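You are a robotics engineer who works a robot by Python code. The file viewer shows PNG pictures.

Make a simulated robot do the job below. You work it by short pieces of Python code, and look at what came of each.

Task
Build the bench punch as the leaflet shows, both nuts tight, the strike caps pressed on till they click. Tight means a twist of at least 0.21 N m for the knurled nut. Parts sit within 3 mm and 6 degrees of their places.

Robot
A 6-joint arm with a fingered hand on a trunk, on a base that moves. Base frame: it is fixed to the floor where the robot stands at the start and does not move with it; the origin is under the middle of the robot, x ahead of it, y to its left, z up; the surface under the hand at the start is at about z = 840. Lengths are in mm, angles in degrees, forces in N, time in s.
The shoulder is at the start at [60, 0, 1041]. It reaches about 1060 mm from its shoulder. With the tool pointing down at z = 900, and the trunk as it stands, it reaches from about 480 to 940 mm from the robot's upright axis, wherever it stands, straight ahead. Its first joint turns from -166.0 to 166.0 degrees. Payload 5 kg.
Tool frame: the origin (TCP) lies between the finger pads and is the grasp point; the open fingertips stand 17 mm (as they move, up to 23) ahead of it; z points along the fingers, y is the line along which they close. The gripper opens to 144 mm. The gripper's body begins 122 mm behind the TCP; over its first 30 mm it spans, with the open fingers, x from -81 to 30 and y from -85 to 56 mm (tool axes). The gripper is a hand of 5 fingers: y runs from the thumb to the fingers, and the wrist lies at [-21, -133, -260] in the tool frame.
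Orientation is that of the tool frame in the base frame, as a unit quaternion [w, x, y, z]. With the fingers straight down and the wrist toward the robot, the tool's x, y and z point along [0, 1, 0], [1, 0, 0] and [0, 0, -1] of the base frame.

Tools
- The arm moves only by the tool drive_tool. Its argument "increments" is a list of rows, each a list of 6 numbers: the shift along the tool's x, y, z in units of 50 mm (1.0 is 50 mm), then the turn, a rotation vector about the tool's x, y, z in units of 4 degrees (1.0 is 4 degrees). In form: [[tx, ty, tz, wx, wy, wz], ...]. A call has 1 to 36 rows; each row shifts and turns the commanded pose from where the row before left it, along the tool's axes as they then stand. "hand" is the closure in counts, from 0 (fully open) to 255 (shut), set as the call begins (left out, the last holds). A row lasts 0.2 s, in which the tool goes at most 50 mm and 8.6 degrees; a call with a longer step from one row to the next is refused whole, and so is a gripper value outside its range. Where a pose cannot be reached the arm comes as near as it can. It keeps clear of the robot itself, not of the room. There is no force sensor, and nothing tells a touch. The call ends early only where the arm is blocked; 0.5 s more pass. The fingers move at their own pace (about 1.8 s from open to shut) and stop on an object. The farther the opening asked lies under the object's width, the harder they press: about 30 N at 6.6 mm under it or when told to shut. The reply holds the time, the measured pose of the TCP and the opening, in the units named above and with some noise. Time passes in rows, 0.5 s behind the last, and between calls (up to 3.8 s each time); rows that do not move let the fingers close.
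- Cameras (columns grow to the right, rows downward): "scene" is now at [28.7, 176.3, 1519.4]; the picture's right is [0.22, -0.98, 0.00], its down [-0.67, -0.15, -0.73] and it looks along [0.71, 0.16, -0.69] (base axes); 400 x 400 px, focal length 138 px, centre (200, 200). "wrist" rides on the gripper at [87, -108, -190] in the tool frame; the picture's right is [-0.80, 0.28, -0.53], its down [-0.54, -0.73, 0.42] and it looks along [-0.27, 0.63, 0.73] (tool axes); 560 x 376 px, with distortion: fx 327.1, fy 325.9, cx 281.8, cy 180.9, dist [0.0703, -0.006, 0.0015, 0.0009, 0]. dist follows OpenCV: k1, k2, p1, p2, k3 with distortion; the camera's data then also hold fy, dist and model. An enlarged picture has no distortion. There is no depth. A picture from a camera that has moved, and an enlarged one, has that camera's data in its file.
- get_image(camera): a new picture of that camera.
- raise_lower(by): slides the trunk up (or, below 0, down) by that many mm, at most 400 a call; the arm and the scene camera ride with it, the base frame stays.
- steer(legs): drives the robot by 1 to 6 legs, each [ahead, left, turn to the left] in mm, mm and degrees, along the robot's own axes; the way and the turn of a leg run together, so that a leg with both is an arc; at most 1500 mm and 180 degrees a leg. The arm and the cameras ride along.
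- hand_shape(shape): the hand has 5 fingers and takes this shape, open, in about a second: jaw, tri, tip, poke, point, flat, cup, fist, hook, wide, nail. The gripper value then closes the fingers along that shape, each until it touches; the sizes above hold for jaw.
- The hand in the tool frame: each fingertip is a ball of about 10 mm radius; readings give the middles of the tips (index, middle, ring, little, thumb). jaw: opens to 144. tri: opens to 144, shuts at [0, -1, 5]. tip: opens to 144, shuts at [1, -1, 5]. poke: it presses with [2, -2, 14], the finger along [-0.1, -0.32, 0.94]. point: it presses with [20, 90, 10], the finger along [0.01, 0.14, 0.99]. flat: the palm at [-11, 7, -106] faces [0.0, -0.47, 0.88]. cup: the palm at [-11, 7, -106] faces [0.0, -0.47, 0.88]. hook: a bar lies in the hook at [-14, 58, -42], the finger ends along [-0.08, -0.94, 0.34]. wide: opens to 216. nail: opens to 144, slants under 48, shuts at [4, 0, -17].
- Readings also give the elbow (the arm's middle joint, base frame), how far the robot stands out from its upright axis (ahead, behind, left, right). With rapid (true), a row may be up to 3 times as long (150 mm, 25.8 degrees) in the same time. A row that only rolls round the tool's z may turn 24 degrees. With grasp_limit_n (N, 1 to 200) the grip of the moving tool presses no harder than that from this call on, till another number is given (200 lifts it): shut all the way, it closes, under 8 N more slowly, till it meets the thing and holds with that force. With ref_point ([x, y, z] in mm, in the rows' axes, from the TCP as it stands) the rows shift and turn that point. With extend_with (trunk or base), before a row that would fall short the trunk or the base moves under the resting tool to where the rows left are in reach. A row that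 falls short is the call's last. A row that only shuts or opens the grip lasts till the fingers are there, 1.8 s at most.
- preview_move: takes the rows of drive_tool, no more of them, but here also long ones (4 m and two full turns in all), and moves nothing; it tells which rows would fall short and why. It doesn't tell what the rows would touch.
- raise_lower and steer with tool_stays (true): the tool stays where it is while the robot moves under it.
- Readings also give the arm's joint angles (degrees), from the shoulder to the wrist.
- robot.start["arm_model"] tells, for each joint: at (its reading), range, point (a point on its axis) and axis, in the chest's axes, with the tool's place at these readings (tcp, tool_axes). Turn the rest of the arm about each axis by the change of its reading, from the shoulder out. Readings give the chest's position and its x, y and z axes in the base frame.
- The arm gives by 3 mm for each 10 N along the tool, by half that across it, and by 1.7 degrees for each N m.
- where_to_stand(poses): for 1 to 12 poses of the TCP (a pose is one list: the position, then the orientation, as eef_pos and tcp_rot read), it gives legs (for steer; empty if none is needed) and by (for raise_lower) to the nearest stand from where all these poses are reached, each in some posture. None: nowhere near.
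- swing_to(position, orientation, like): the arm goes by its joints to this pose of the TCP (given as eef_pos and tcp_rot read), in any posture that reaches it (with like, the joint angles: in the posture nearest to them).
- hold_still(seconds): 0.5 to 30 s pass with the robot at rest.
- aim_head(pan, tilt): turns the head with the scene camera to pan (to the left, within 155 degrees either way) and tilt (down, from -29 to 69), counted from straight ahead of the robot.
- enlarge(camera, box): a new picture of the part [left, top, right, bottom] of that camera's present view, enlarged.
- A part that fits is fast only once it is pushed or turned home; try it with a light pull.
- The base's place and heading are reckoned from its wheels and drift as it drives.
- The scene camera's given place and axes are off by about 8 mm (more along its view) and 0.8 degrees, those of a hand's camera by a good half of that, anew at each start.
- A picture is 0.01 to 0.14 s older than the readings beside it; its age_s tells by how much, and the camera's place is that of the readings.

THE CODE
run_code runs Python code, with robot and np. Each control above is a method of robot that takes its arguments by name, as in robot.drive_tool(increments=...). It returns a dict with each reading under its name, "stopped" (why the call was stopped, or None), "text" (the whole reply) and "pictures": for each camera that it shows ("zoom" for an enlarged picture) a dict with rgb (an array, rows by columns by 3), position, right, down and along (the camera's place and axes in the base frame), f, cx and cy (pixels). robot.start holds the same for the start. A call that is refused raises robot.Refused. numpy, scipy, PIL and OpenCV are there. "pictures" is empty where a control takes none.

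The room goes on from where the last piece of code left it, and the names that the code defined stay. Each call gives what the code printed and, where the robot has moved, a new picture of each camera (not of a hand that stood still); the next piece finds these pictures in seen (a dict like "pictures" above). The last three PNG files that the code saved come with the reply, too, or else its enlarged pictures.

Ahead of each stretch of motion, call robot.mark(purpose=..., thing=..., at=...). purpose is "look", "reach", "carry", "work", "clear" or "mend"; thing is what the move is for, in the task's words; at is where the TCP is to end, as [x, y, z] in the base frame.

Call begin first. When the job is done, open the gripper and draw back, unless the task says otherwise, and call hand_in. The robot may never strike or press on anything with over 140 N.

Request:
begin()

```text
The code runs in /workdir/runs/start0.
time_s: 0.0
eef_pos: [531.2, 92.9, 1119.8]
tcp_rot: [0.0, 0.707, 0.707, 0.0]
width: 143.8
shape: jaw
fingertips: [[8.9, 81.4, 4.6], [-15.5, 82.0, 6.0], [-39.1, 83.2, 0.1], [-61.5, 80.2, -26.3], [0.6, -82.5, 3.3]]
joint angles: [-12.0, -17.3, 0.0, 114.2, -24.4, 55.0, 1.8]
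elbow: [-6.9, -12.2, 1389.9]
trunk travel left (down, up): [-450.0, 140.0]
robot x, y, heading: [0.5, 1.0, -0.1]
stands out: [638.0, 319.0, 319.0, 319.0]
chest position: [1.0, 1.0, 1040.7]
chest axes: [[1.0, 0.0, -0.0004], [0.0, 1.0, -0.0006], [0.0004, 0.0006, 1.0]]
head pan, tilt: [12.5, 43.2]
at 0 s; pictures: scene, wrist
```

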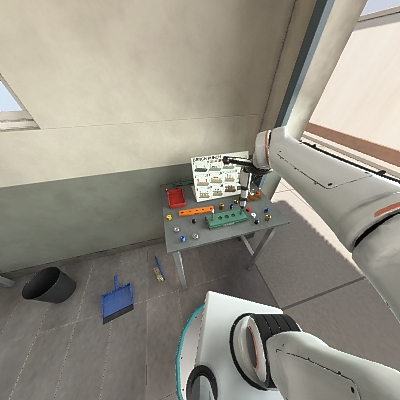

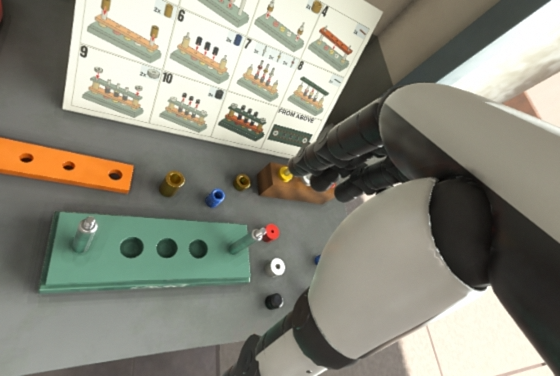

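```python
from PIL import Image
import json
print({k:(v if k not in('pictures',) else None) for k,v in robot.start.items() if k!='text'})
def sv(p,n): Image.fromarray(p['rgb']).save(n)
r=robot.enlarge(camera='scene',box=[160,140,290,270]); z=r['pictures']['zoom']; print(z['rgb'].shape,{k:v for k,v in z.items() if k!='rgb'}); sv(z,'a.png')
r=robot.enlarge(camera='scene',box=[187,143,253,209]); z=r['pictures']['zoom']; sv(z,'b.png')
r=robot.enlarge(camera='wrist',box=[50,0,390,170]); z=r['pictures']['zoom']; print(z['rgb'].shape); sv(z,'c.png')
```

```text
{'stopped': None, 'time_s': 0.0, 'eef_pos': [531.2, 92.9, 1119.8], 'tcp_rot': [0.0, 0.707, 0.707, 0.0], 'width': 143.8, 'shape': 'jaw', 'fingertips': [[8.9, 81.4, 4.6], [-15.5, 82.0, 6.0], [-39.1, 83.2, 0.1], [-61.5, 80.2, -26.3], [0.6, -82.5, 3.3]], 'joint angles': [-12.0, -17.3, 0.0, 114.2, -24.4, 55.0, 1.8], 'elbow': [-6.9, -12.2, 1389.9], 'trunk travel left (down, up)': [-450.0, 140.0], 'robot x, y, heading': [0.5, 1.0, -0.1], 'stands out': [638.0, 319.0, 319.0, 319.0], 'chest position': [1.0, 1.0, 1040.7], 'chest axes': [[1.0, 0.0, -0.0004], [0.0, 1.0, -0.0006], [0.0004, 0.0006, 1.0]], 'head pan, tilt': [12.5, 43.2], 'pictures': None, 'arm_model': {'at': [-12.02, -17.29, 0.0, 114.16, -24.43, 55.02, 1.78], 'range': [[-164.0, 164.0], [-84.0, 118.0], [0.0, 0.0], [2.0, 147.0], [-164.0, 164.0], [-164.0, 164.0], [-172.0, 172.0]], 'point': [[59.7, -0.5, -171.4], [59.6, -0.6, 0.3], [28.7, -7.2, 101.6], [-6.8, -14.9, 349.6], [125.3, 13.2, 372.8], [396.2, 70.9, 339.6], [438.3, 71.0, 283.7]], 'axis': [[0.0004, 0.0006, -1.0], [-0.2083, 0.9781, 0.0005], [0.0, 0.0, 0.0], [-0.2083, 0.9781, 0.0005], [0.9711, 0.2069, -0.1192], [0.2797, 0.8658, -0.4149], [0.6021, 0.0006, -0.7984]], 'slides': [False, False, False, False, False, False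, False], 'tcp': [529.6, 92.4, 79.4], 'tool_axes': [[0.0, 1.0, 0.0007], [1.0, 0.0, 0.0004], [0.0004, 0.0007, -1.0]]}}
(400, 400, 3) {'position': array([  28.7,  176.3, 1519.4]), 'right': array([ 2.169e-01, -9.762e-01,  5.000e-04]), 'down': array([-0.6687, -0.1489, -0.7284]), 'along': array([ 0.7112,  0.1577, -0.6851]), 'f': 423.0, 'cx': 123.1, 'cy': 184.6, 'age_s': 0.101}
(375, 560, 3)
at 0 s; pictures: a.png, b.png, c.png
```

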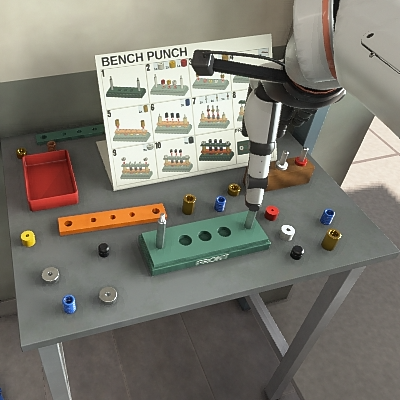

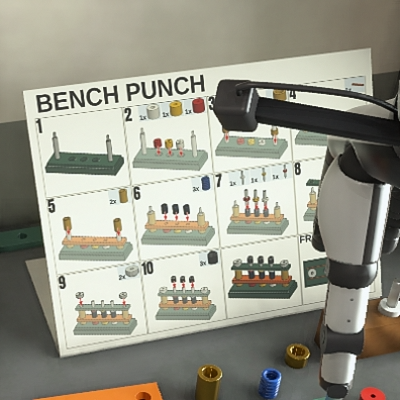

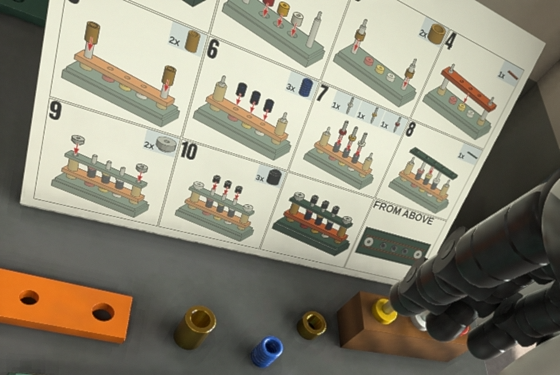

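```python
def zoom(cam,box,name=None,scale=1):
    z=robot.enlarge(camera=cam,box=box)['pictures']['zoom']
    if name:
        im=Image.fromarray(z['rgb'])
        if scale!=1: im=im.resize((int(im.width*scale),int(im.height*scale)),Image.LANCZOS)
        im.save(name)
    return z
z1=zoom('wrist',[165,0,260,64],'a.png',1.6)
z2=zoom('wrist',[240,0,335,64],'b.png',1.6)
z3=zoom('wrist',[225,32,320,96],'c.png',1.6)
```

```text
at 0 s; pictures: a.png, b.png, c.png
```

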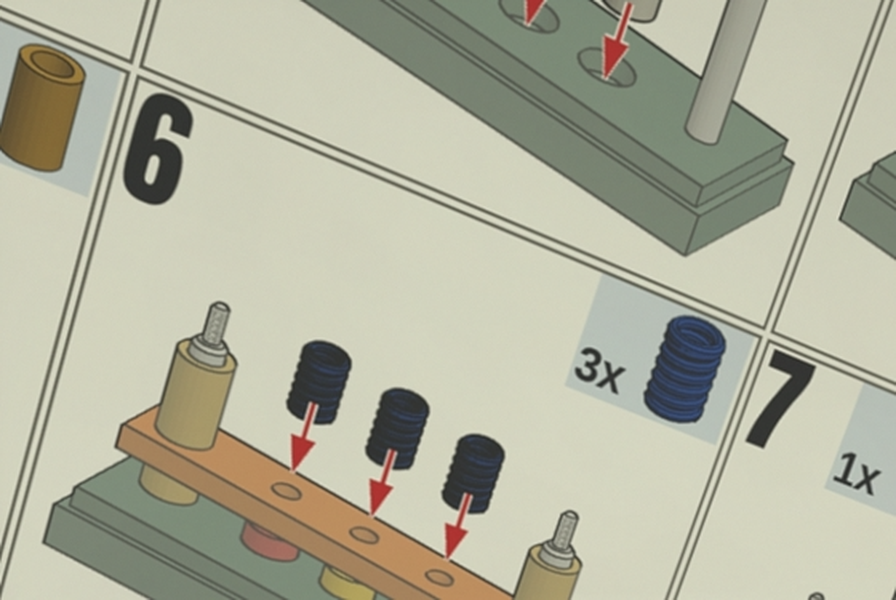

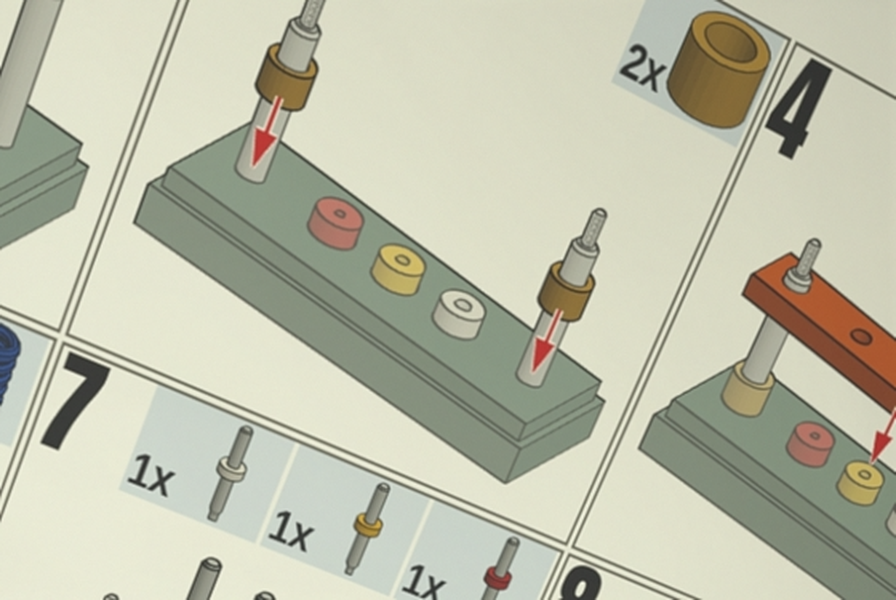

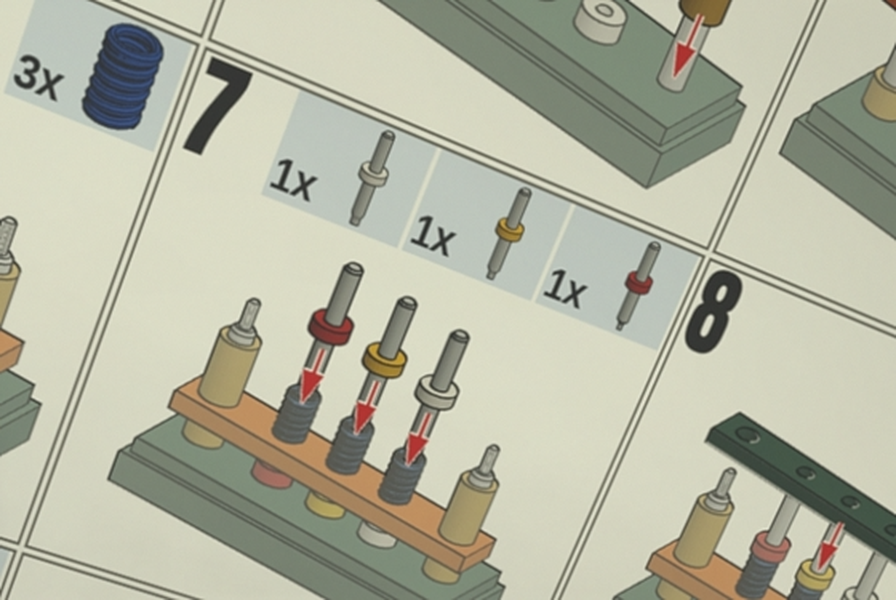

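```python
z1=zoom('scene',[190,150,235,195],'a.png',2.2)
z2=zoom('wrist',[285,20,380,84],'b.png',1.6)
z3=zoom('wrist',[210,90,315,160],'c.png',1.6)
```

```text
at 0 s; pictures: a.png, b.png, c.png
```

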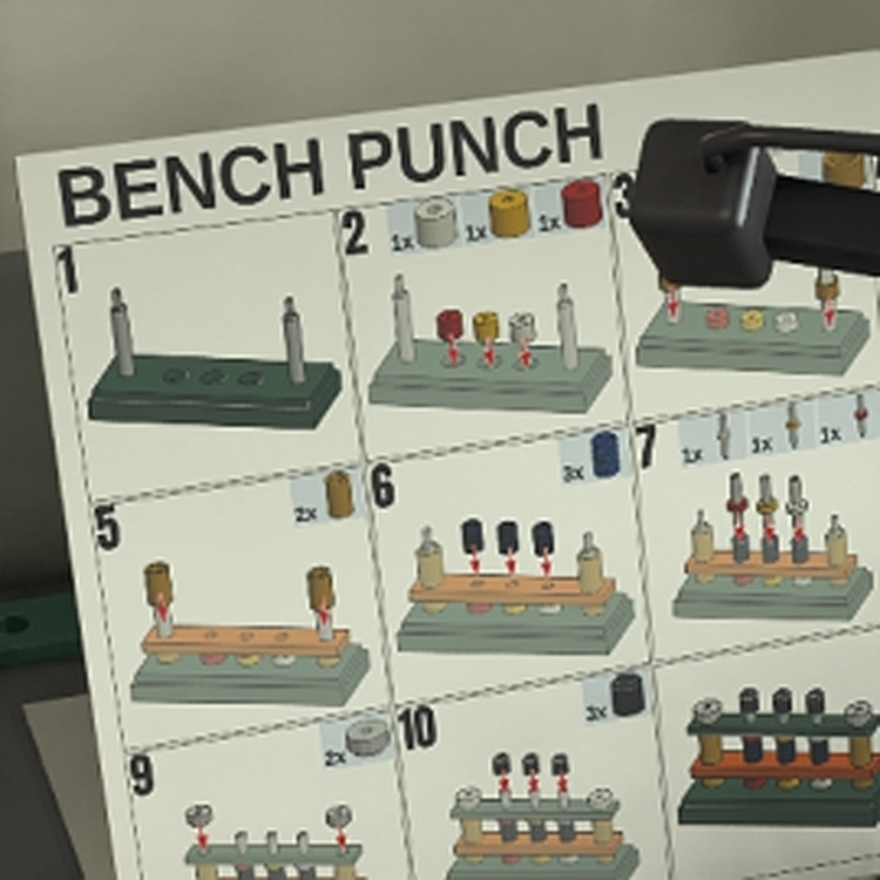

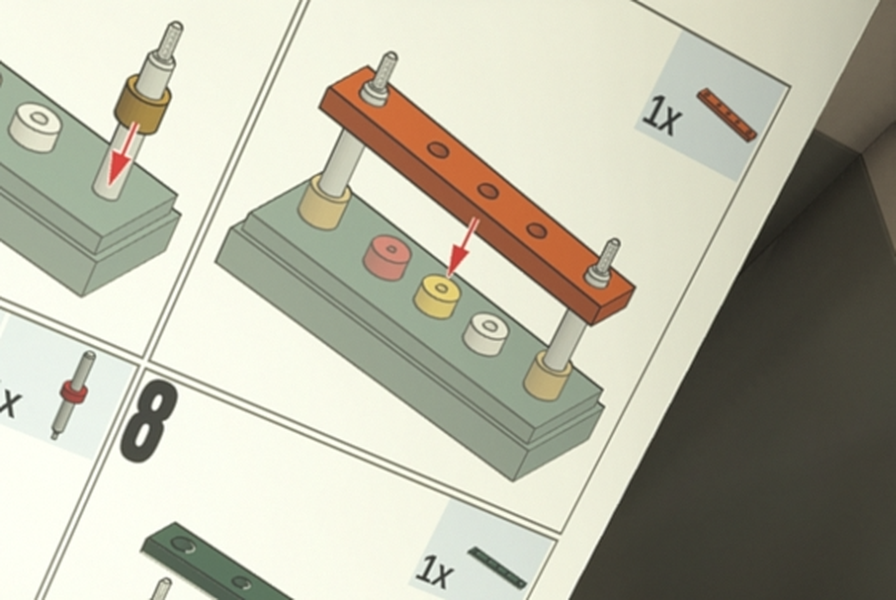

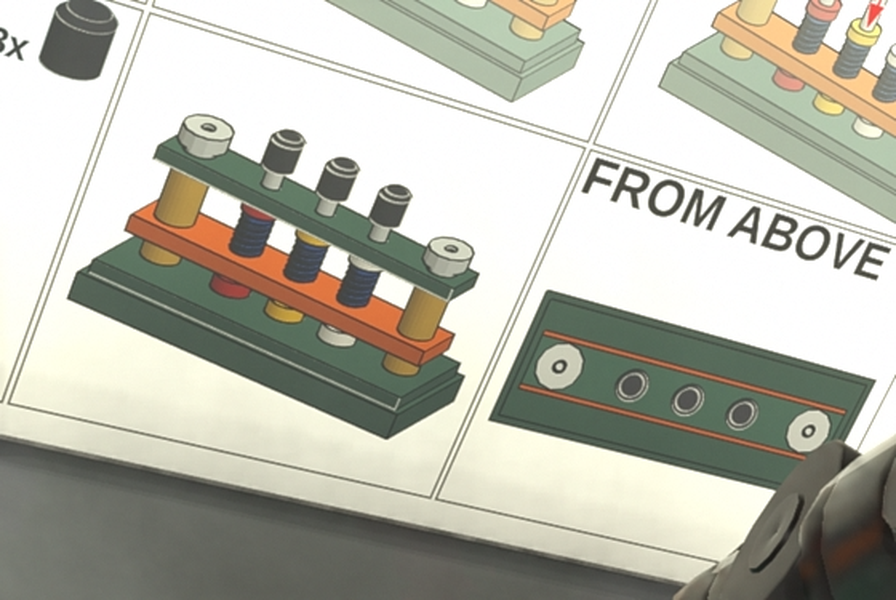

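```python
z1=zoom('scene',[160,172,215,227],'a.png',2.2)
z2=zoom('scene',[163,200,218,255],'b.png',2.2)
z3=zoom('scene',[225,180,280,235],'c.png',2.2)
```

```text
at 0 s; pictures: a.png, b.png, c.png
```

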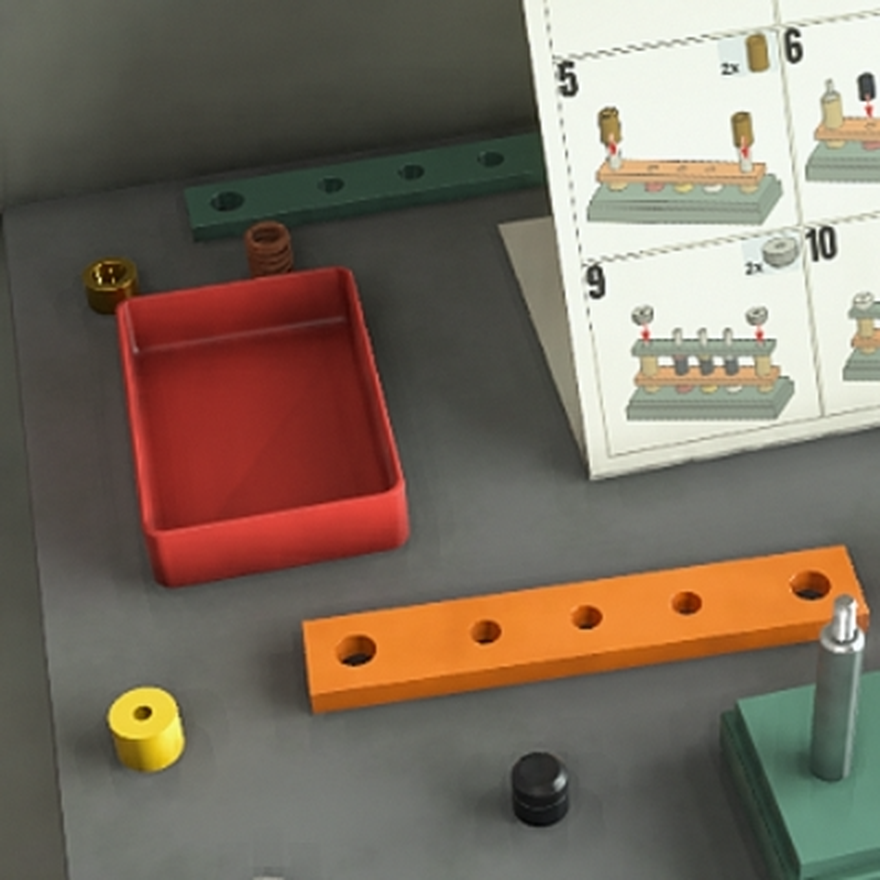

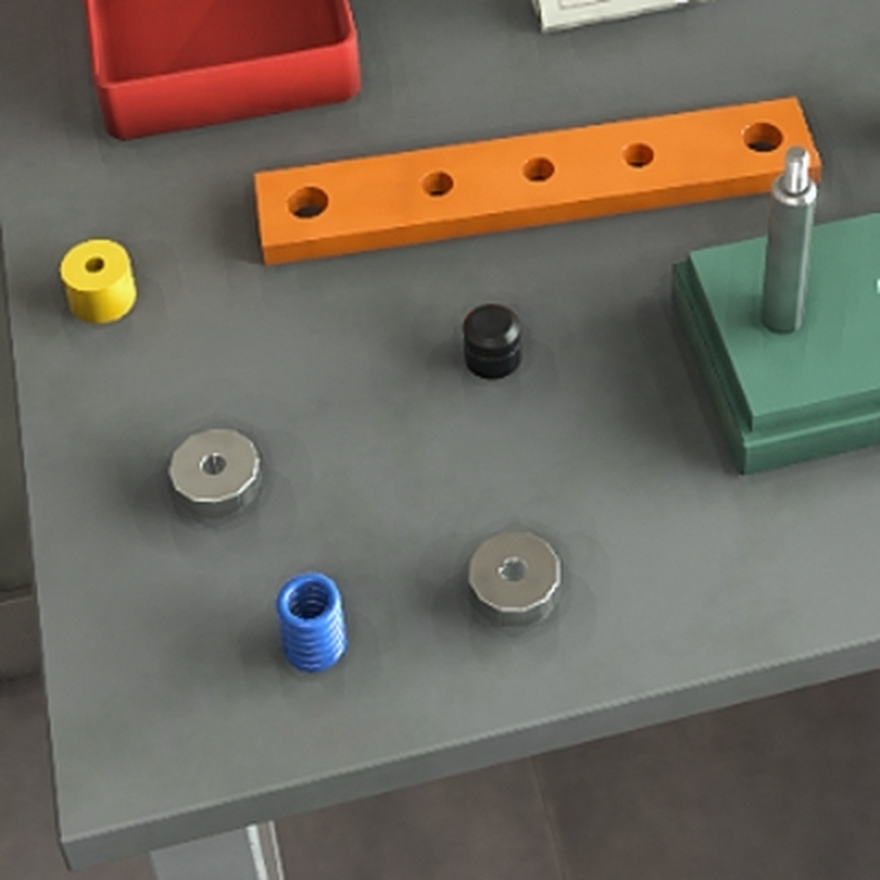

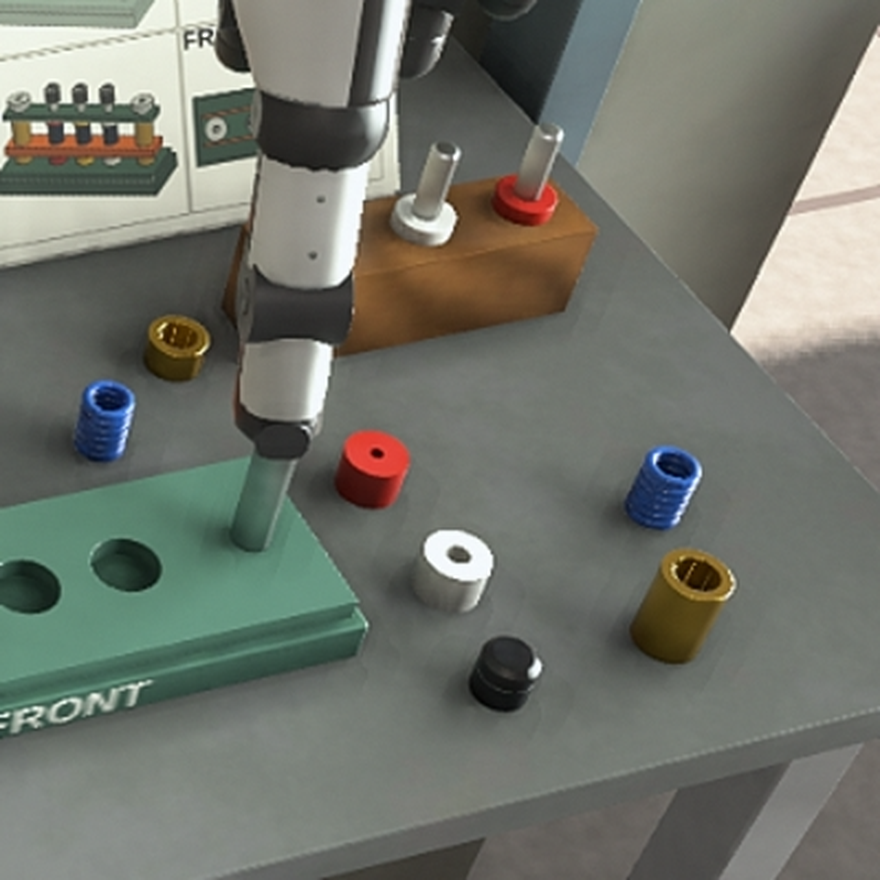

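```python
z1=zoom('wrist',[30,170,270,330],'a.png',1.8)
z2=zoom('wrist',[225,145,345,225],'b.png',1.6)
z3=zoom('wrist',[205,210,355,320],'c.png',1.6)
```

```text
at 0 s; pictures: a.png, b.png, c.png
```

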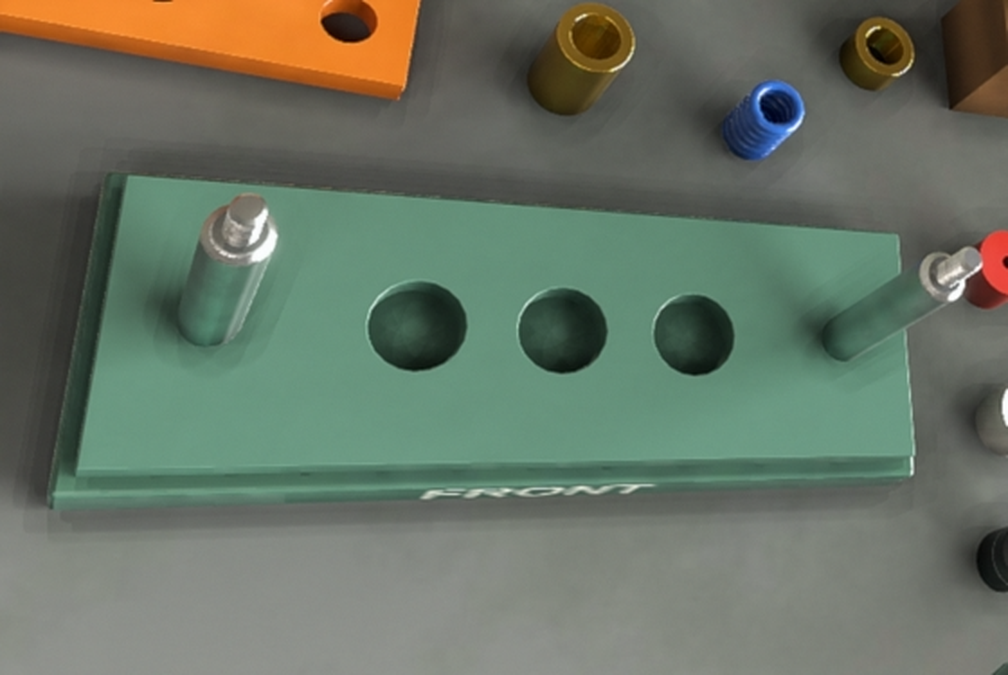

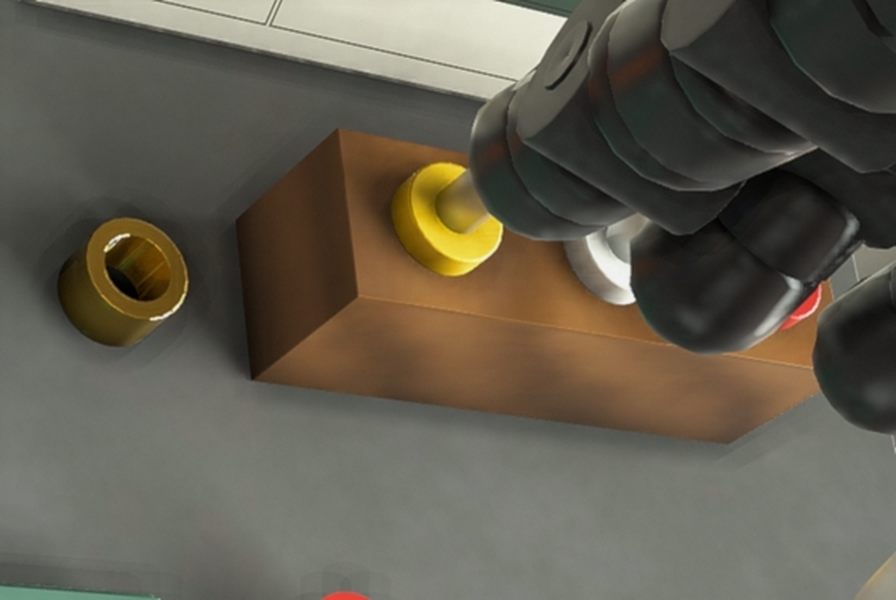

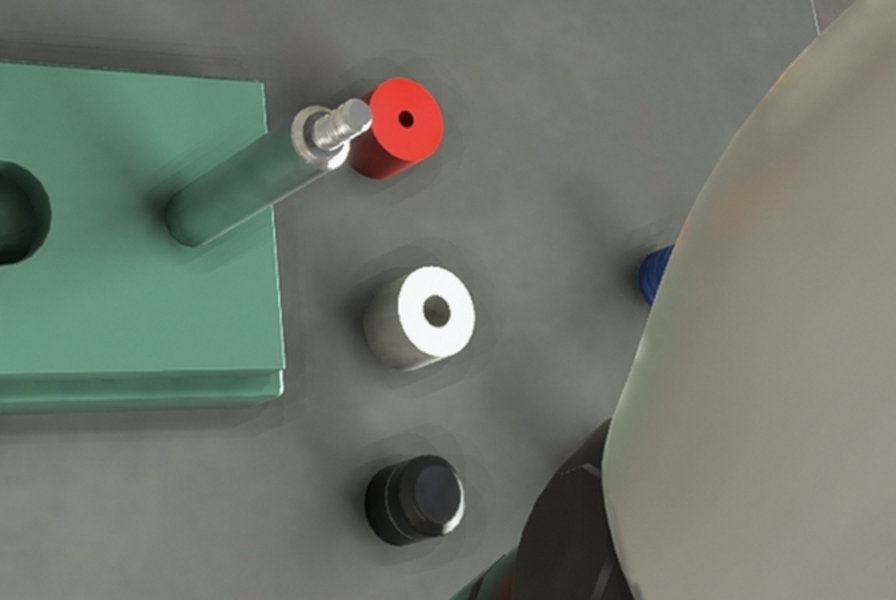

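```python
import cv2, pickle
from scipy.spatial.transform import Rotation as Rot
from scipy.optimize import least_squares
np.set_printoptions(precision=2,suppress=True,linewidth=160)
def ray(p,u,v):
    d=p['right']*(u-p['cx'])/p['f']+p['down']*(v-p['cy'])/p['f']+p['along']
    return np.array(p['position'],float),d/np.linalg.norm(d)
def onz(p,u,v,z):
    o,d=ray(p,u,v); return o+d*(z-o[2])/d[2]
def proj(p,X):
    X=np.atleast_2d(X)-p['position']
    w=X@p['along']; return np.c_[p['cx']+p['f']*(X@p['right'])/w,p['cy']+p['f']*(X@p['down'])/w]
def tri(rs):
    A=np.zeros((3,3));b=np.zeros(3)
    for o,d in rs:
        M=np.eye(3)-np.outer(d,d);A+=M;b+=M@o
    X=np.linalg.solve(A,b)
    return X,[np.linalg.norm(np.cross(X-o,d)) for o,d in rs]
S0=zoom('scene',[160,165,230,235],'a.png',2.5)
S1=zoom('scene',[205,170,275,240],'b.png',2.5)
W0=zoom('wrist',[0,110,330,330],'c.png',2)
for z in (S0,S1,W0): print({k:v for k,v in z.items() if k!='rgb'},z['rgb'].shape)
print({k:v for k,v in robot.start['pictures']['wrist'].items() if k!='rgb'})
```

```text
{'position': array([  28.7,  176.3, 1519.4]), 'right': array([ 0.22, -0.98,  0.  ]), 'down': array([-0.67, -0.15, -0.73]), 'along': array([ 0.71,  0.16, -0.69]), 'f': 785.6, 'cx': 228.6, 'cy': 200.0, 'age_s': 0.101} (400, 400, 3)
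{'position': array([  28.7,  176.3, 1519.4]), 'right': array([ 0.22, -0.98,  0.  ]), 'down': array([-0.67, -0.15, -0.73]), 'along': array([ 0.71,  0.16, -0.69]), 'f': 785.6, 'cx': -28.6, 'cy': 171.4, 'age_s': 0.101} (400, 400, 3)
{'position': array([ 422. ,  181.2, 1309.7]), 'right': array([ 0.28, -0.8 ,  0.54]), 'down': array([-0.73, -0.54, -0.42]), 'along': array([ 0.63, -0.27, -0.73]), 'f': 563.7, 'cx': 471.0, 'cy': 122.0, 'age_s': 0.109} (375, 560, 3)
{'position': array([ 422. ,  181.2, 1309.7]), 'right': array([ 0.28, -0.8 ,  0.54]), 'down': array([-0.73, -0.54, -0.42]), 'along': array([ 0.63, -0.27, -0.73]), 'f': 327.1, 'cx': 281.8, 'cy': 180.9, 'fy': 325.9, 'dist': array([ 0.07, -0.01,  0.  ,  0.  ,  0.  ]), 'model': 'radial', 'age_s': 0.109}
at 0 s; pictures: a.png, b.png, c.png
```

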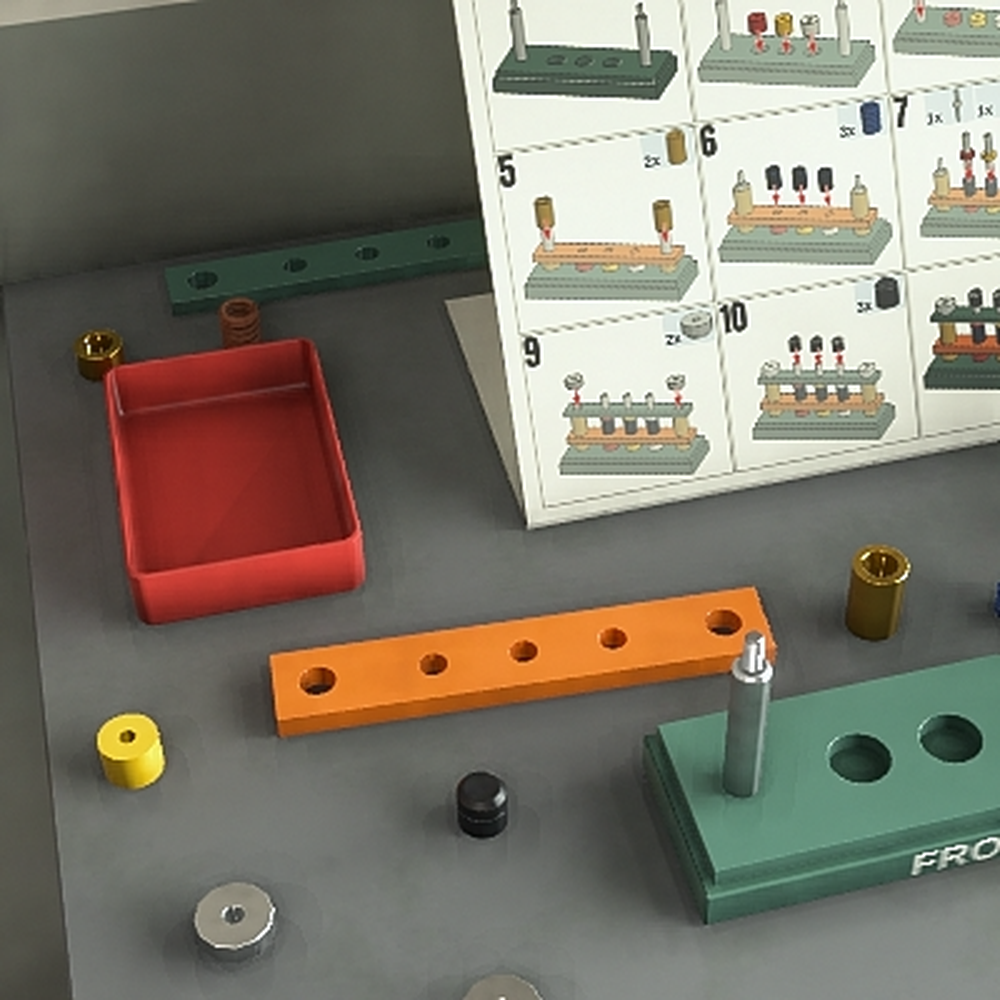

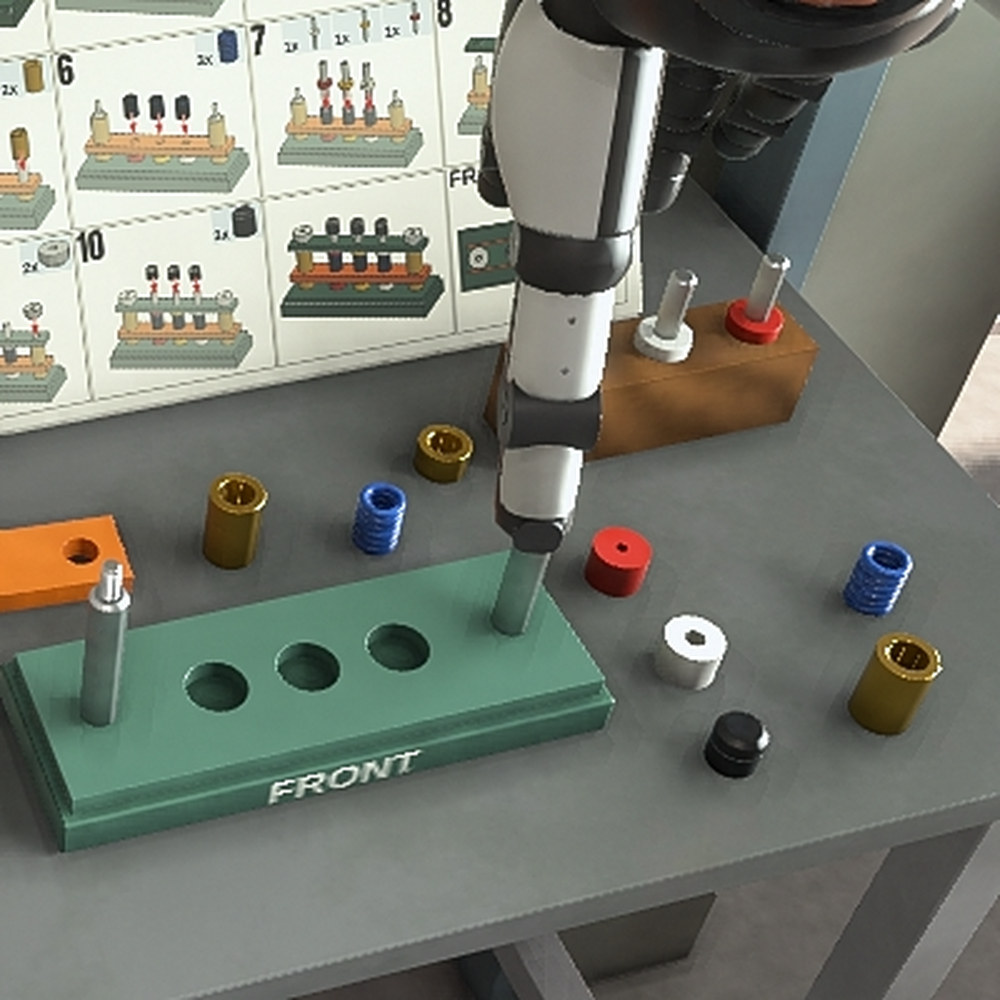

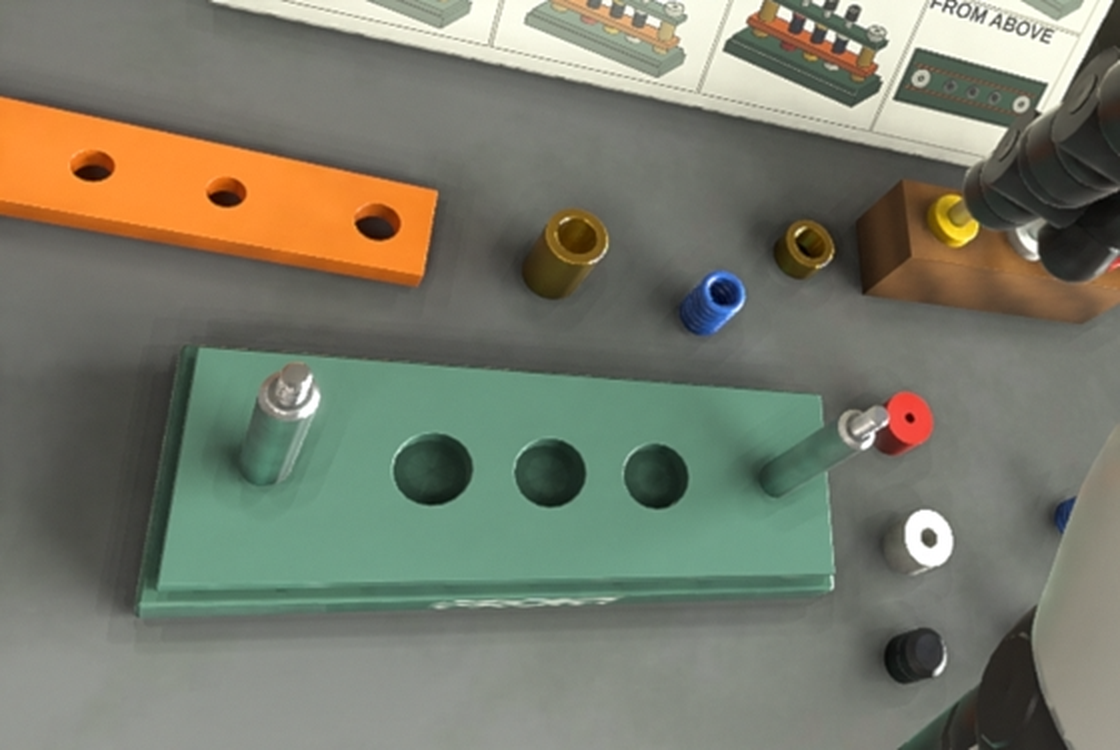

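```python
pairs={
'pocketL':((216,686),(432,469)),'pocketM':((307,666),(549,472)),'pocketR':((398,647),(656,476)),
'postLtop':((111,565),(295,373)),'long1top':((238,493),(577,237)),'spring1top':((383,498),(723,291)),
'short1top':((446,441),(810,243)),'redtop':((622,548),(910,418)),'whitetop':((695,637),(929,538)),
'ohole':((80,551),(377,221)),'ocornerFR':((111,516),(437,190)),'baseFLbot':((63,852),(137,617)),'baseFLtop':((72,809),(159,586)),'baseBLtop':((17,657),(197,347)),'baseFRtop':((602,681),(833,572)),
'capRtop':((742,731),(926,652)),'blockFRbot':((791,421),(1082,324))}
for k,(a,b) in pairs.items():
    X,e=tri([ray(S1,a[0]/2.5,a[1]/2.5),ray(W0,b[0]/2,b[1]/2)]); print(k,X,np.array(e))
print()
for k,(u,v,z) in {'tableBL':(3,286,840),'gplateFLbot':(173,315,840),'gholeL':(203,280,850),'ghole1':(295,265,850),'ghole2':(367,254,850),'ghole3':(438,242,850),'short2':(99,346,858),'ospring':(239,309,868),'trayBL':(107,370,870),'trayBR':(312,338,870),'trayFLb':(143,623,840),'trayFRb':(364,587,840),'leafFL':(528,528,840),'leafBL':(446,300,840),'oholeL':(317,680,852),'oholeR':(723,622,852),'yellow':(128,736,860),'capL':(483,787,862),'nut1':(233,914,852)}.items():
    print(k,onz(S0,u/2.5,v/2.5,z))
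```

```text
pocketL [566.37 173.39 878.92] [0.97 0.97]
pocketM [586.63 136.92 877.49] [0.84 0.84]
pocketR [606.81  99.5  876.09] [0.66 0.66]
postLtop [541.7  219.75 968.57] [1.04 1.04]
long1top [676.99 176.56 884.04] [1.18 1.18]
spring1top [700.87 110.2  871.47] [0.89 0.89]
short1top [761.29  80.79 857.76] [0.91 0.91]
redtop [701.45  -0.27 862.76] [0.03 0.03]
whitetop [649.48 -28.42 866.56] [0.06 0.06]
ohole [648.87 243.9  859.68] [1.58 1.58]
ocornerFR [676.17 233.71 857.66] [1.75 1.75]
baseFLbot [489.34 223.88 852.89] [1.09 1.09]
baseFLtop [496.64 222.48 872.56] [1.14 1.14]
baseBLtop [565.18 258.81 878.07] [2.22 2.22]
baseFRtop [609.1   13.3  873.69] [0.28 0.28]
capRtop [602.11 -45.17 864.65] [0.02 0.02]
blockFRbot [836.37 -93.77 838.6 ] [0.17 0.17]

tableBL [837.51 688.19 840.  ]
gplateFLbot [833.26 583.77 840.  ]
gholeL [855.37 572.82 850.  ]
ghole1 [880.18 526.61 850.  ]
ghole2 [899.24 489.63 850.  ]
ghole3 [919.38 452.96 850.  ]
short2 [777.86 601.96 858.  ]
ospring [812.81 534.1  868.  ]
trayBL [746.57 582.49 870.  ]
trayBR [795.1 486.9 870. ]
trayFLb [606.93 512.23 840.  ]
trayFRb [652.46 417.07 840.  ]
leafFL [709.44 349.4  840.  ]
leafBL [879.88 437.9  840.  ]
oholeL [580.61 416.44 852.  ]
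oholeR [655.97 243.15 852.  ]
yellow [525.22 483.71 860.  ]
capL [530.08 325.73 862.  ]
nut1 [452.71 410.69 852.  ]
at 0 s; pictures: none, as the robot has not moved
```

```python
SA=zoom('scene',[150,135,300,285],'a.png',2.5)
def topview(p,z,x0,x1,y0,y1,res=1.0,th=0,name=None,grid=50):
    # up = +a (heading th), left = +b
    a=np.arange(x1,x0,-res); b=np.arange(y1,y0,-res)
    A,B=np.meshgrid(a,b,indexing='ij'); c,s=np.cos(np.radians(th)),np.sin(np.radians(th))
    X=np.c_[(A*c-B*s).ravel(),(A*s+B*c).ravel(),np.full(A.size,z)]
    uv=proj(p,X).astype(np.float32)-0.5
    im=cv2.remap(p['rgb'],uv[:,0].reshape(A.shape),uv[:,1].reshape(A.shape),cv2.INTER_CUBIC)
    im=np.ascontiguousarray(im)
    if grid:
        for v in np.arange(np.ceil(x0/grid)*grid,x1,grid):
            r=int((x1-v)/res); cv2.line(im,(0,r),(12,r),(255,255,0),1); cv2.putText(im,str(int(v)),(14,r+4),0,0.4,(255,255,0),1)
        for v in np.arange(np.ceil(y0/grid)*grid,y1,grid):
            r=int((y1-v)/res); cv2.line(im,(r,0),(r,12),(255,255,0),1); cv2.putText(im,str(int(v)),(r-12,24),0,0.4,(255,255,0),1)
    if name: Image.fromarray(im).save(name)
    return im
topview(SA,840,300,1100,-350,750,1.0,0,'b.png');
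```

```text
at 0 s; pictures: a.png, b.png
```

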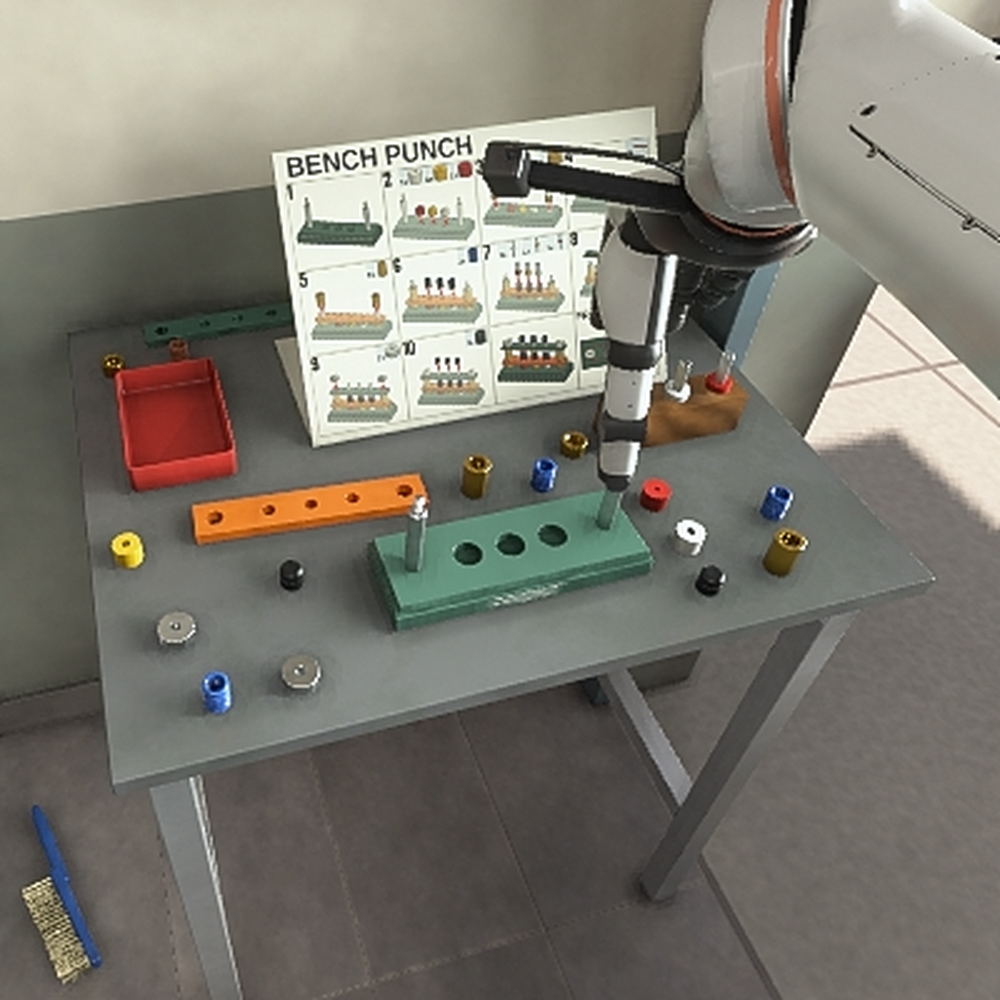

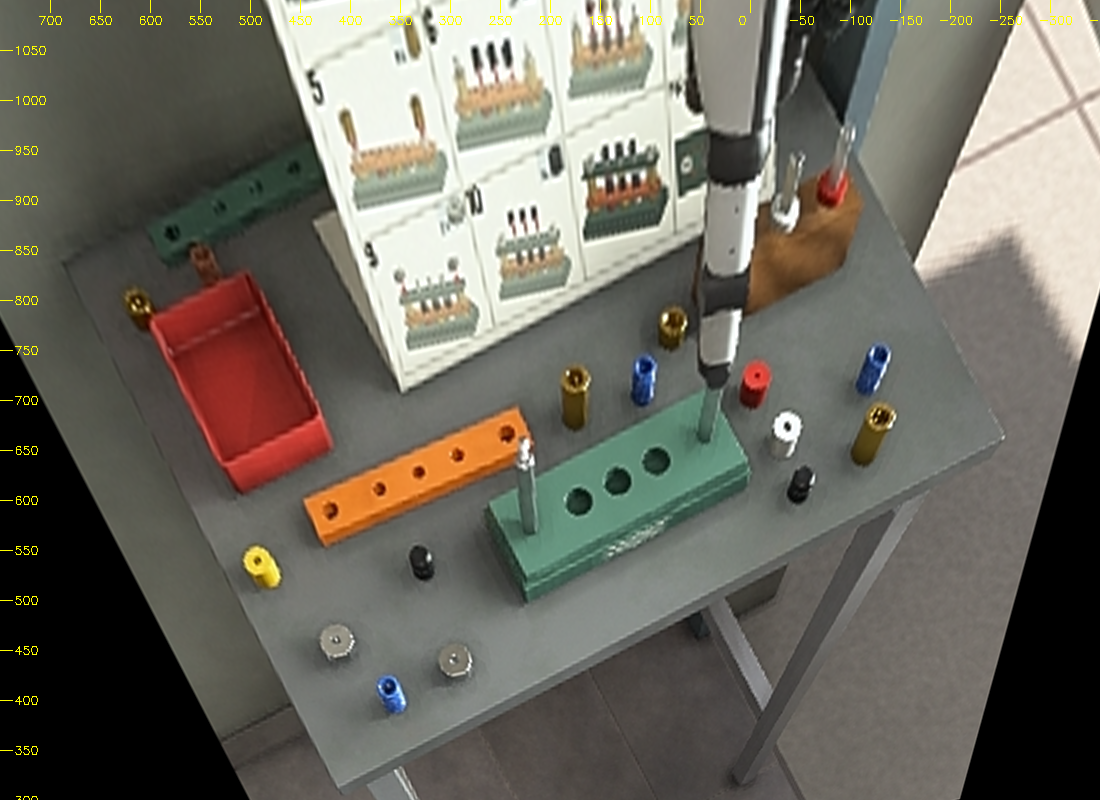

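```python
AM=robot.start['arm_model']
JI=[0,1,3,4,5,6]
q0=np.array(AM['at'])[JI]; Pj=np.array(AM['point'])[JI]; Aj=np.array(AM['axis'])[JI]; Aj/=np.linalg.norm(Aj,axis=1)[:,None]
RNG=np.array(AM['range'])[JI]; T0=np.array(AM['tcp']); R0=np.array(AM['tool_axes']).T
def fk(q,pts=False):
    R=np.eye(3);t=np.zeros(3);P=[]
    for i in range(6):
        P.append(R@Pj[i]+t)
        Ri=Rot.from_rotvec(Aj[i]*np.radians(q[i]-q0[i])).as_matrix()
        t=R@(Pj[i]-Ri@Pj[i])+t; R=R@Ri
    if pts: return R@T0+t,R@R0,np.array(P)
    return R@T0+t,R@R0
def ik(p,R,chest=(1,1,1040.7),head=0,qi=None):
    Rz=Rot.from_euler('z',head,degrees=True).as_matrix()
    pl=Rz.T@(np.array(p,float)-chest); Rl=Rz.T@R
    def f(q):
        a,B=fk(q); return np.r_[a-pl,300*Rot.from_matrix(Rl.T@B).as_rotvec()]
    s=least_squares(f,np.clip(q0 if qi is None else qi,RNG[:,0]+.1,RNG[:,1]-.1),bounds=(RNG[:,0],RNG[:,1]))
    return s.x,np.linalg.norm(s.fun)
RD=np.array([[0,1,0],[1,0,0],[0,0,-1.]]).T
def ori(yaw,pitch=0,lean=0):
    # pitch>0: fingers point forward (away); lean>0: hand body leans to the left
    return Rot.from_euler('z',yaw,degrees=True).as_matrix()@Rot.from_euler('x',-lean,degrees=True).as_matrix()@Rot.from_euler('y',-pitch,degrees=True).as_matrix()@RD
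print(Pj,Aj)
print(ori(0,20)[:,2],ori(0,0,20)[:,2])
for dz in (-150,-75,0,70,140):
  for pit in (0,15):
    ok=[]
    for r in range(300,1100,20):
        q,e=ik((r,0,860),ori(0,pit),chest=(0,0,1041+dz))
        if e<1: ok.append(r)
    print(dz,pit,min(ok),max(ok))
```

```text
[[  59.7   -0.5 -171.4]
 [  59.6   -0.6    0.3]
 [  -6.8  -14.9  349.6]
 [ 125.3   13.2  372.8]
 [ 396.2   70.9  339.6]
 [ 438.3   71.   283.7]] [[ 0.    0.   -1.  ]
 [-0.21  0.98  0.  ]
 [-0.21  0.98  0.  ]
 [ 0.97  0.21 -0.12]
 [ 0.28  0.87 -0.41]
 [ 0.6   0.   -0.8 ]]
[ 0.34  0.   -0.94] [ 0.   -0.34 -0.94]
-150 0 380 920
-150 15 500 1000
-75 0 460 940
-75 15 540 1000
0 0 480 940
0 15 560 1020
70 0 500 960
70 15 560 1020
140 0 500 940
140 15 540 1000
at 0 s; pictures: none, as the robot has not moved
```

```python
TH=27.7
def ab(p):
    c,s=np.cos(np.radians(TH)),np.sin(np.radians(TH)); p=np.array(p,float); return np.r_[c*p[0]+s*p[1],-s*p[0]+c*p[1],p[2:]]
def xy(p):
    c,s=np.cos(np.radians(TH)),np.sin(np.radians(TH)); p=np.array(p,float); return np.r_[c*p[0]-s*p[1],s*p[0]+c*p[1],p[2:]]
print('wall foot',ab(onz(SA,0/2.5,712/2.5,0)),ab(onz(SA,95/2.5,690/2.5,0)))
print('leaf feet',ab(onz(SA,314/2.5,446/2.5,840)),ab(onz(SA,275/2.5,342/2.5,840)))
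o,d=ray(SA,273/2.5,153/2.5); o=ab(o);d=ab(d); print('leaf TL',o+d*(-21-o[1])/d[1]); TL=o+d*(-21-o[1])/d[1]
print('leaf TR',ab(onz(SA,653/2.5,107/2.5,TL[2])))
poses={'white':((650,-30,860),27),'yel':((525,484,860),27),'short2':((778,602,858),27),'gplate':((899,490,850),27.7),'nut2':((435,295,850),27),'spr3':((395,358,865),27),
'mid':((590,136,890),27.7),'postL':((545,218,900),27.7),'postL-70':((545,218,965),-45),'postL+70':((545,218,965),100),'postR':((635,52,900),27.7),'postR-70':((635,52,965),-45),'postR+70':((635,52,965),100),'hi':((590,136,1050),27.7)}
for st in ((90,60,-150),(110,60,-200),(90,60,-200)):
    print(st)
    for k,(p,y) in poses.items():
        q,e=ik(p,ori(y),chest=(st[0],st[1],1041+st[2])); print('  ',k,q.round(0),round(e,1))
a=[robot.get_image(camera='wrist') for i in range(4)]
for r in a: print(r.get('eef_pos'),r['pictures']['wrist']['position'],r['pictures']['wrist']['along']*1000, r.keys())
```

```text
wall foot [1107.72  502.01    0.  ] [1108.22  330.82    0.  ]
leaf feet [790.72 -21.62 840.  ] [978.47 -20.77 840.  ]
leaf TL [ 936.13  -21.   1103.94]
leaf TR [ 934.18 -434.51 1103.94]
(90, 60, -150)
   white [ 23.  -1. 114.  23.  56. -87.] 0.0
   yel [-52.   1. 112. -37.  41.  32.] 0.0
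   short2 [-42.  47.  47. -27.  59.   3.] 0.0
   gplate [-29.  60.  25. -19.  68. -18.] 0.0
   nut2 [-42. -34. 143. -26.  42.  13.] 0.0
   spr3 [-58. -30. 138. -40.  49.  34.] 0.0
   mid [  1. -18. 126.  13.  48. -56.] 0.0
   postL [-15. -24. 129.   0.  45. -31.] 0.0
   postL-70 [-40. -13. 111. -67.  96.  62.] 0.0
   postL+70 [  -4.   -2.  100.    4.  105. -133.] 0.0
   postR [ 13.  -9. 116.  17.  55. -72.] 0.0
   postR-70 [-11. -11. 109. -55.  75.  46.] 0.0
   postR+70 [  14.   16.   79.  -10.  125. -156.] 0.0
   hi [  1. -18. 104.  -2.  73. -53.] 0.0
(110, 60, -200)
   white [ 24.  -6. 112.  18.  64. -85.] 0.0
   yel [-54.  -3. 109. -37.  50.  28.] 0.0
   short2 [-43.  43.  45. -29.  65.   2.] 0.0
   gplate [-29.  55.  26. -21.  72. -18.] 0.0
   nut2 [-45. -39. 138. -29.  53.  11.] 0.0
   spr3 [-62. -33. 134. -42.  60.  30.] 0.0
   mid [  1. -22. 122.   7.  57. -54.] 0.0
   postL [-16. -28. 125.  -5.  55. -30.] 0.0
   postL-70 [-42. -15. 106. -70. 106.  55.] 0.0
   postL+70 [  -4.   -5.   96.   -0.  113. -132.] 0.0
   postR [ 14. -13. 113.  12.  63. -71.] 0.0
   postR-70 [-11. -14. 105. -56.  82.  39.] 0.0
   postR+70 [  15.   13.   76.  -15.  134. -159.] 0.0
   hi [  1. -19.  98.  -6.  82. -53.] 0.0
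(90, 60, -200)
   white [ 23.  -3. 109.  18.  63. -83.] 0.0
   yel [-52.  -1. 107. -35.  49.  25.] 0.0
   short2 [-42.  48.  37. -29.  69.  -2.] 0.0
   gplate [-29.  64.  12. -23.  79. -21.] 7.5
   nut2 [-42. -36. 137. -26.  51.   8.] 0.0
   spr3 [-58. -32. 132. -40.  57.  27.] 0.0
   mid [  1. -19. 120.   8.  56. -54.] 0.0
   postL [-15. -25. 123.  -4.  54. -32.] 0.0
   postL-70 [-40. -13. 104. -69. 104.  54.] 0.0
   postL+70 [  -4.   -2.   93.   -0.  113. -133.] 0.0
   postR [ 13. -10. 111.  12.  63. -70.] 0.0
   postR-70 [-11. -11. 102. -56.  82.  39.] 0.0
   postR+70 [  14.   17.   71.  -16.  135. -159.] 0.0
   hi [  1. -16.  95.  -5.  81. -53.] 0.0
None [ 422.   181.2 1309.7] [ 627.4 -268.3 -731. ] dict_keys(['stopped', 'text', 'taken', 'pictures'])
None [ 422.   181.2 1309.7] [ 627.4 -268.3 -731. ] dict_keys(['stopped', 'text', 'taken', 'pictures'])
None [ 422.   181.2 1309.7] [ 627.4 -268.3 -731. ] dict_keys(['stopped', 'text', 'taken', 'pictures'])
None [ 422.   181.2 1309.7] [ 627.4 -268.3 -731. ] dict_keys(['stopped', 'text', 'taken', 'pictures'])
at 0 s; pictures: none, as the robot has not moved
```

```python
import time
robot.mark(purpose='reach',thing='white die',at=[650,-30,862])
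r=robot.steer(legs=[[100,55,0]]); print(r['text'])
r=robot.raise_lower(by=-160,tool_stays=True); print(r['text'])
r=robot.hand_shape(shape='tri'); print(r['text'])
```

```text
time_s: 1.5
eef_pos: [630.9, 148.1, 1120.4]
tcp_rot: [0.0, 0.707, 0.707, -0.001]
width: 143.9
shape: jaw
fingertips: [[8.9, 81.4, 4.6], [-15.5, 82.0, 6.0], [-39.1, 83.2, 0.1], [-61.5, 80.2, -26.3], [0.6, -82.5, 3.3]]
joint angles: [-12.1, -17.3, 0.0, 114.1, -24.5, 55.1, 1.8]
elbow: [94.3, 41.3, 1390.7]
trunk travel left (down, up): [-450.0, 140.0]
robot x, y, heading: [100.8, 53.4, -0.2]
stands out: [638.0, 319.0, 319.0, 319.0]
chest position: [101.6, 54.8, 1040.3]
chest axes: [[1.0, -0.0004, -0.0005], [0.0004, 1.0, -0.0006], [0.0005, 0.0006, 1.0]]
head pan, tilt: [12.5, 43.2]
time_s: 4.3
eef_pos: [630.7, 148.2, 1120.6]
tcp_rot: [0.0, 0.707, 0.707, 0.0]
width: 143.9
shape: jaw
fingertips: [[8.9, 81.4, 4.6], [-15.5, 82.0, 6.0], [-39.1, 83.2, 0.1], [-61.5, 80.2, -26.3], [0.6, -82.5, 3.3]]
joint angles: [-12.1, -13.1, 0.0, 88.2, -31.1, 81.4, -10.7]
elbow: [120.7, 42.2, 1237.2]
trunk travel left (down, up): [-290.0, 300.0]
robot x, y, heading: [100.9, 53.4, -0.2]
stands out: [638.0, 319.0, 319.0, 319.0]
chest position: [99.7, 55.1, 883.4]
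chest axes: [[1.0, -0.0004, -0.0004], [0.0004, 1.0, -0.0006], [0.0004, 0.0006, 1.0]]
head pan, tilt: [12.5, 43.2]
time_s: 5.2
eef_pos: [630.6, 148.2, 1120.3]
tcp_rot: [0.0, 0.708, 0.706, 0.0]
width: 142.1
shape: tri
fingertips: [[11.8, 80.7, 4.8], [-12.7, 81.7, 5.7], [-35.7, -11.5, -71.9], [-51.7, -11.9, -80.2], [0.6, -82.5, 3.3]]
joint angles: [-12.1, -13.1, 0.0, 88.2, -31.1, 81.4, -10.6]
elbow: [120.7, 42.2, 1237.2]
trunk travel left (down, up): [-290.0, 300.0]
robot x, y, heading: [100.9, 53.4, -0.2]
stands out: [638.0, 319.0, 319.0, 319.0]
chest position: [99.7, 55.1, 883.5]
chest axes: [[1.0, -0.0004, -0.0004], [0.0004, 1.0, -0.0006], [0.0004, 0.0006, 1.0]]
head pan, tilt: [12.5, 43.2]
at 5 s; pictures: scene, wrist
```

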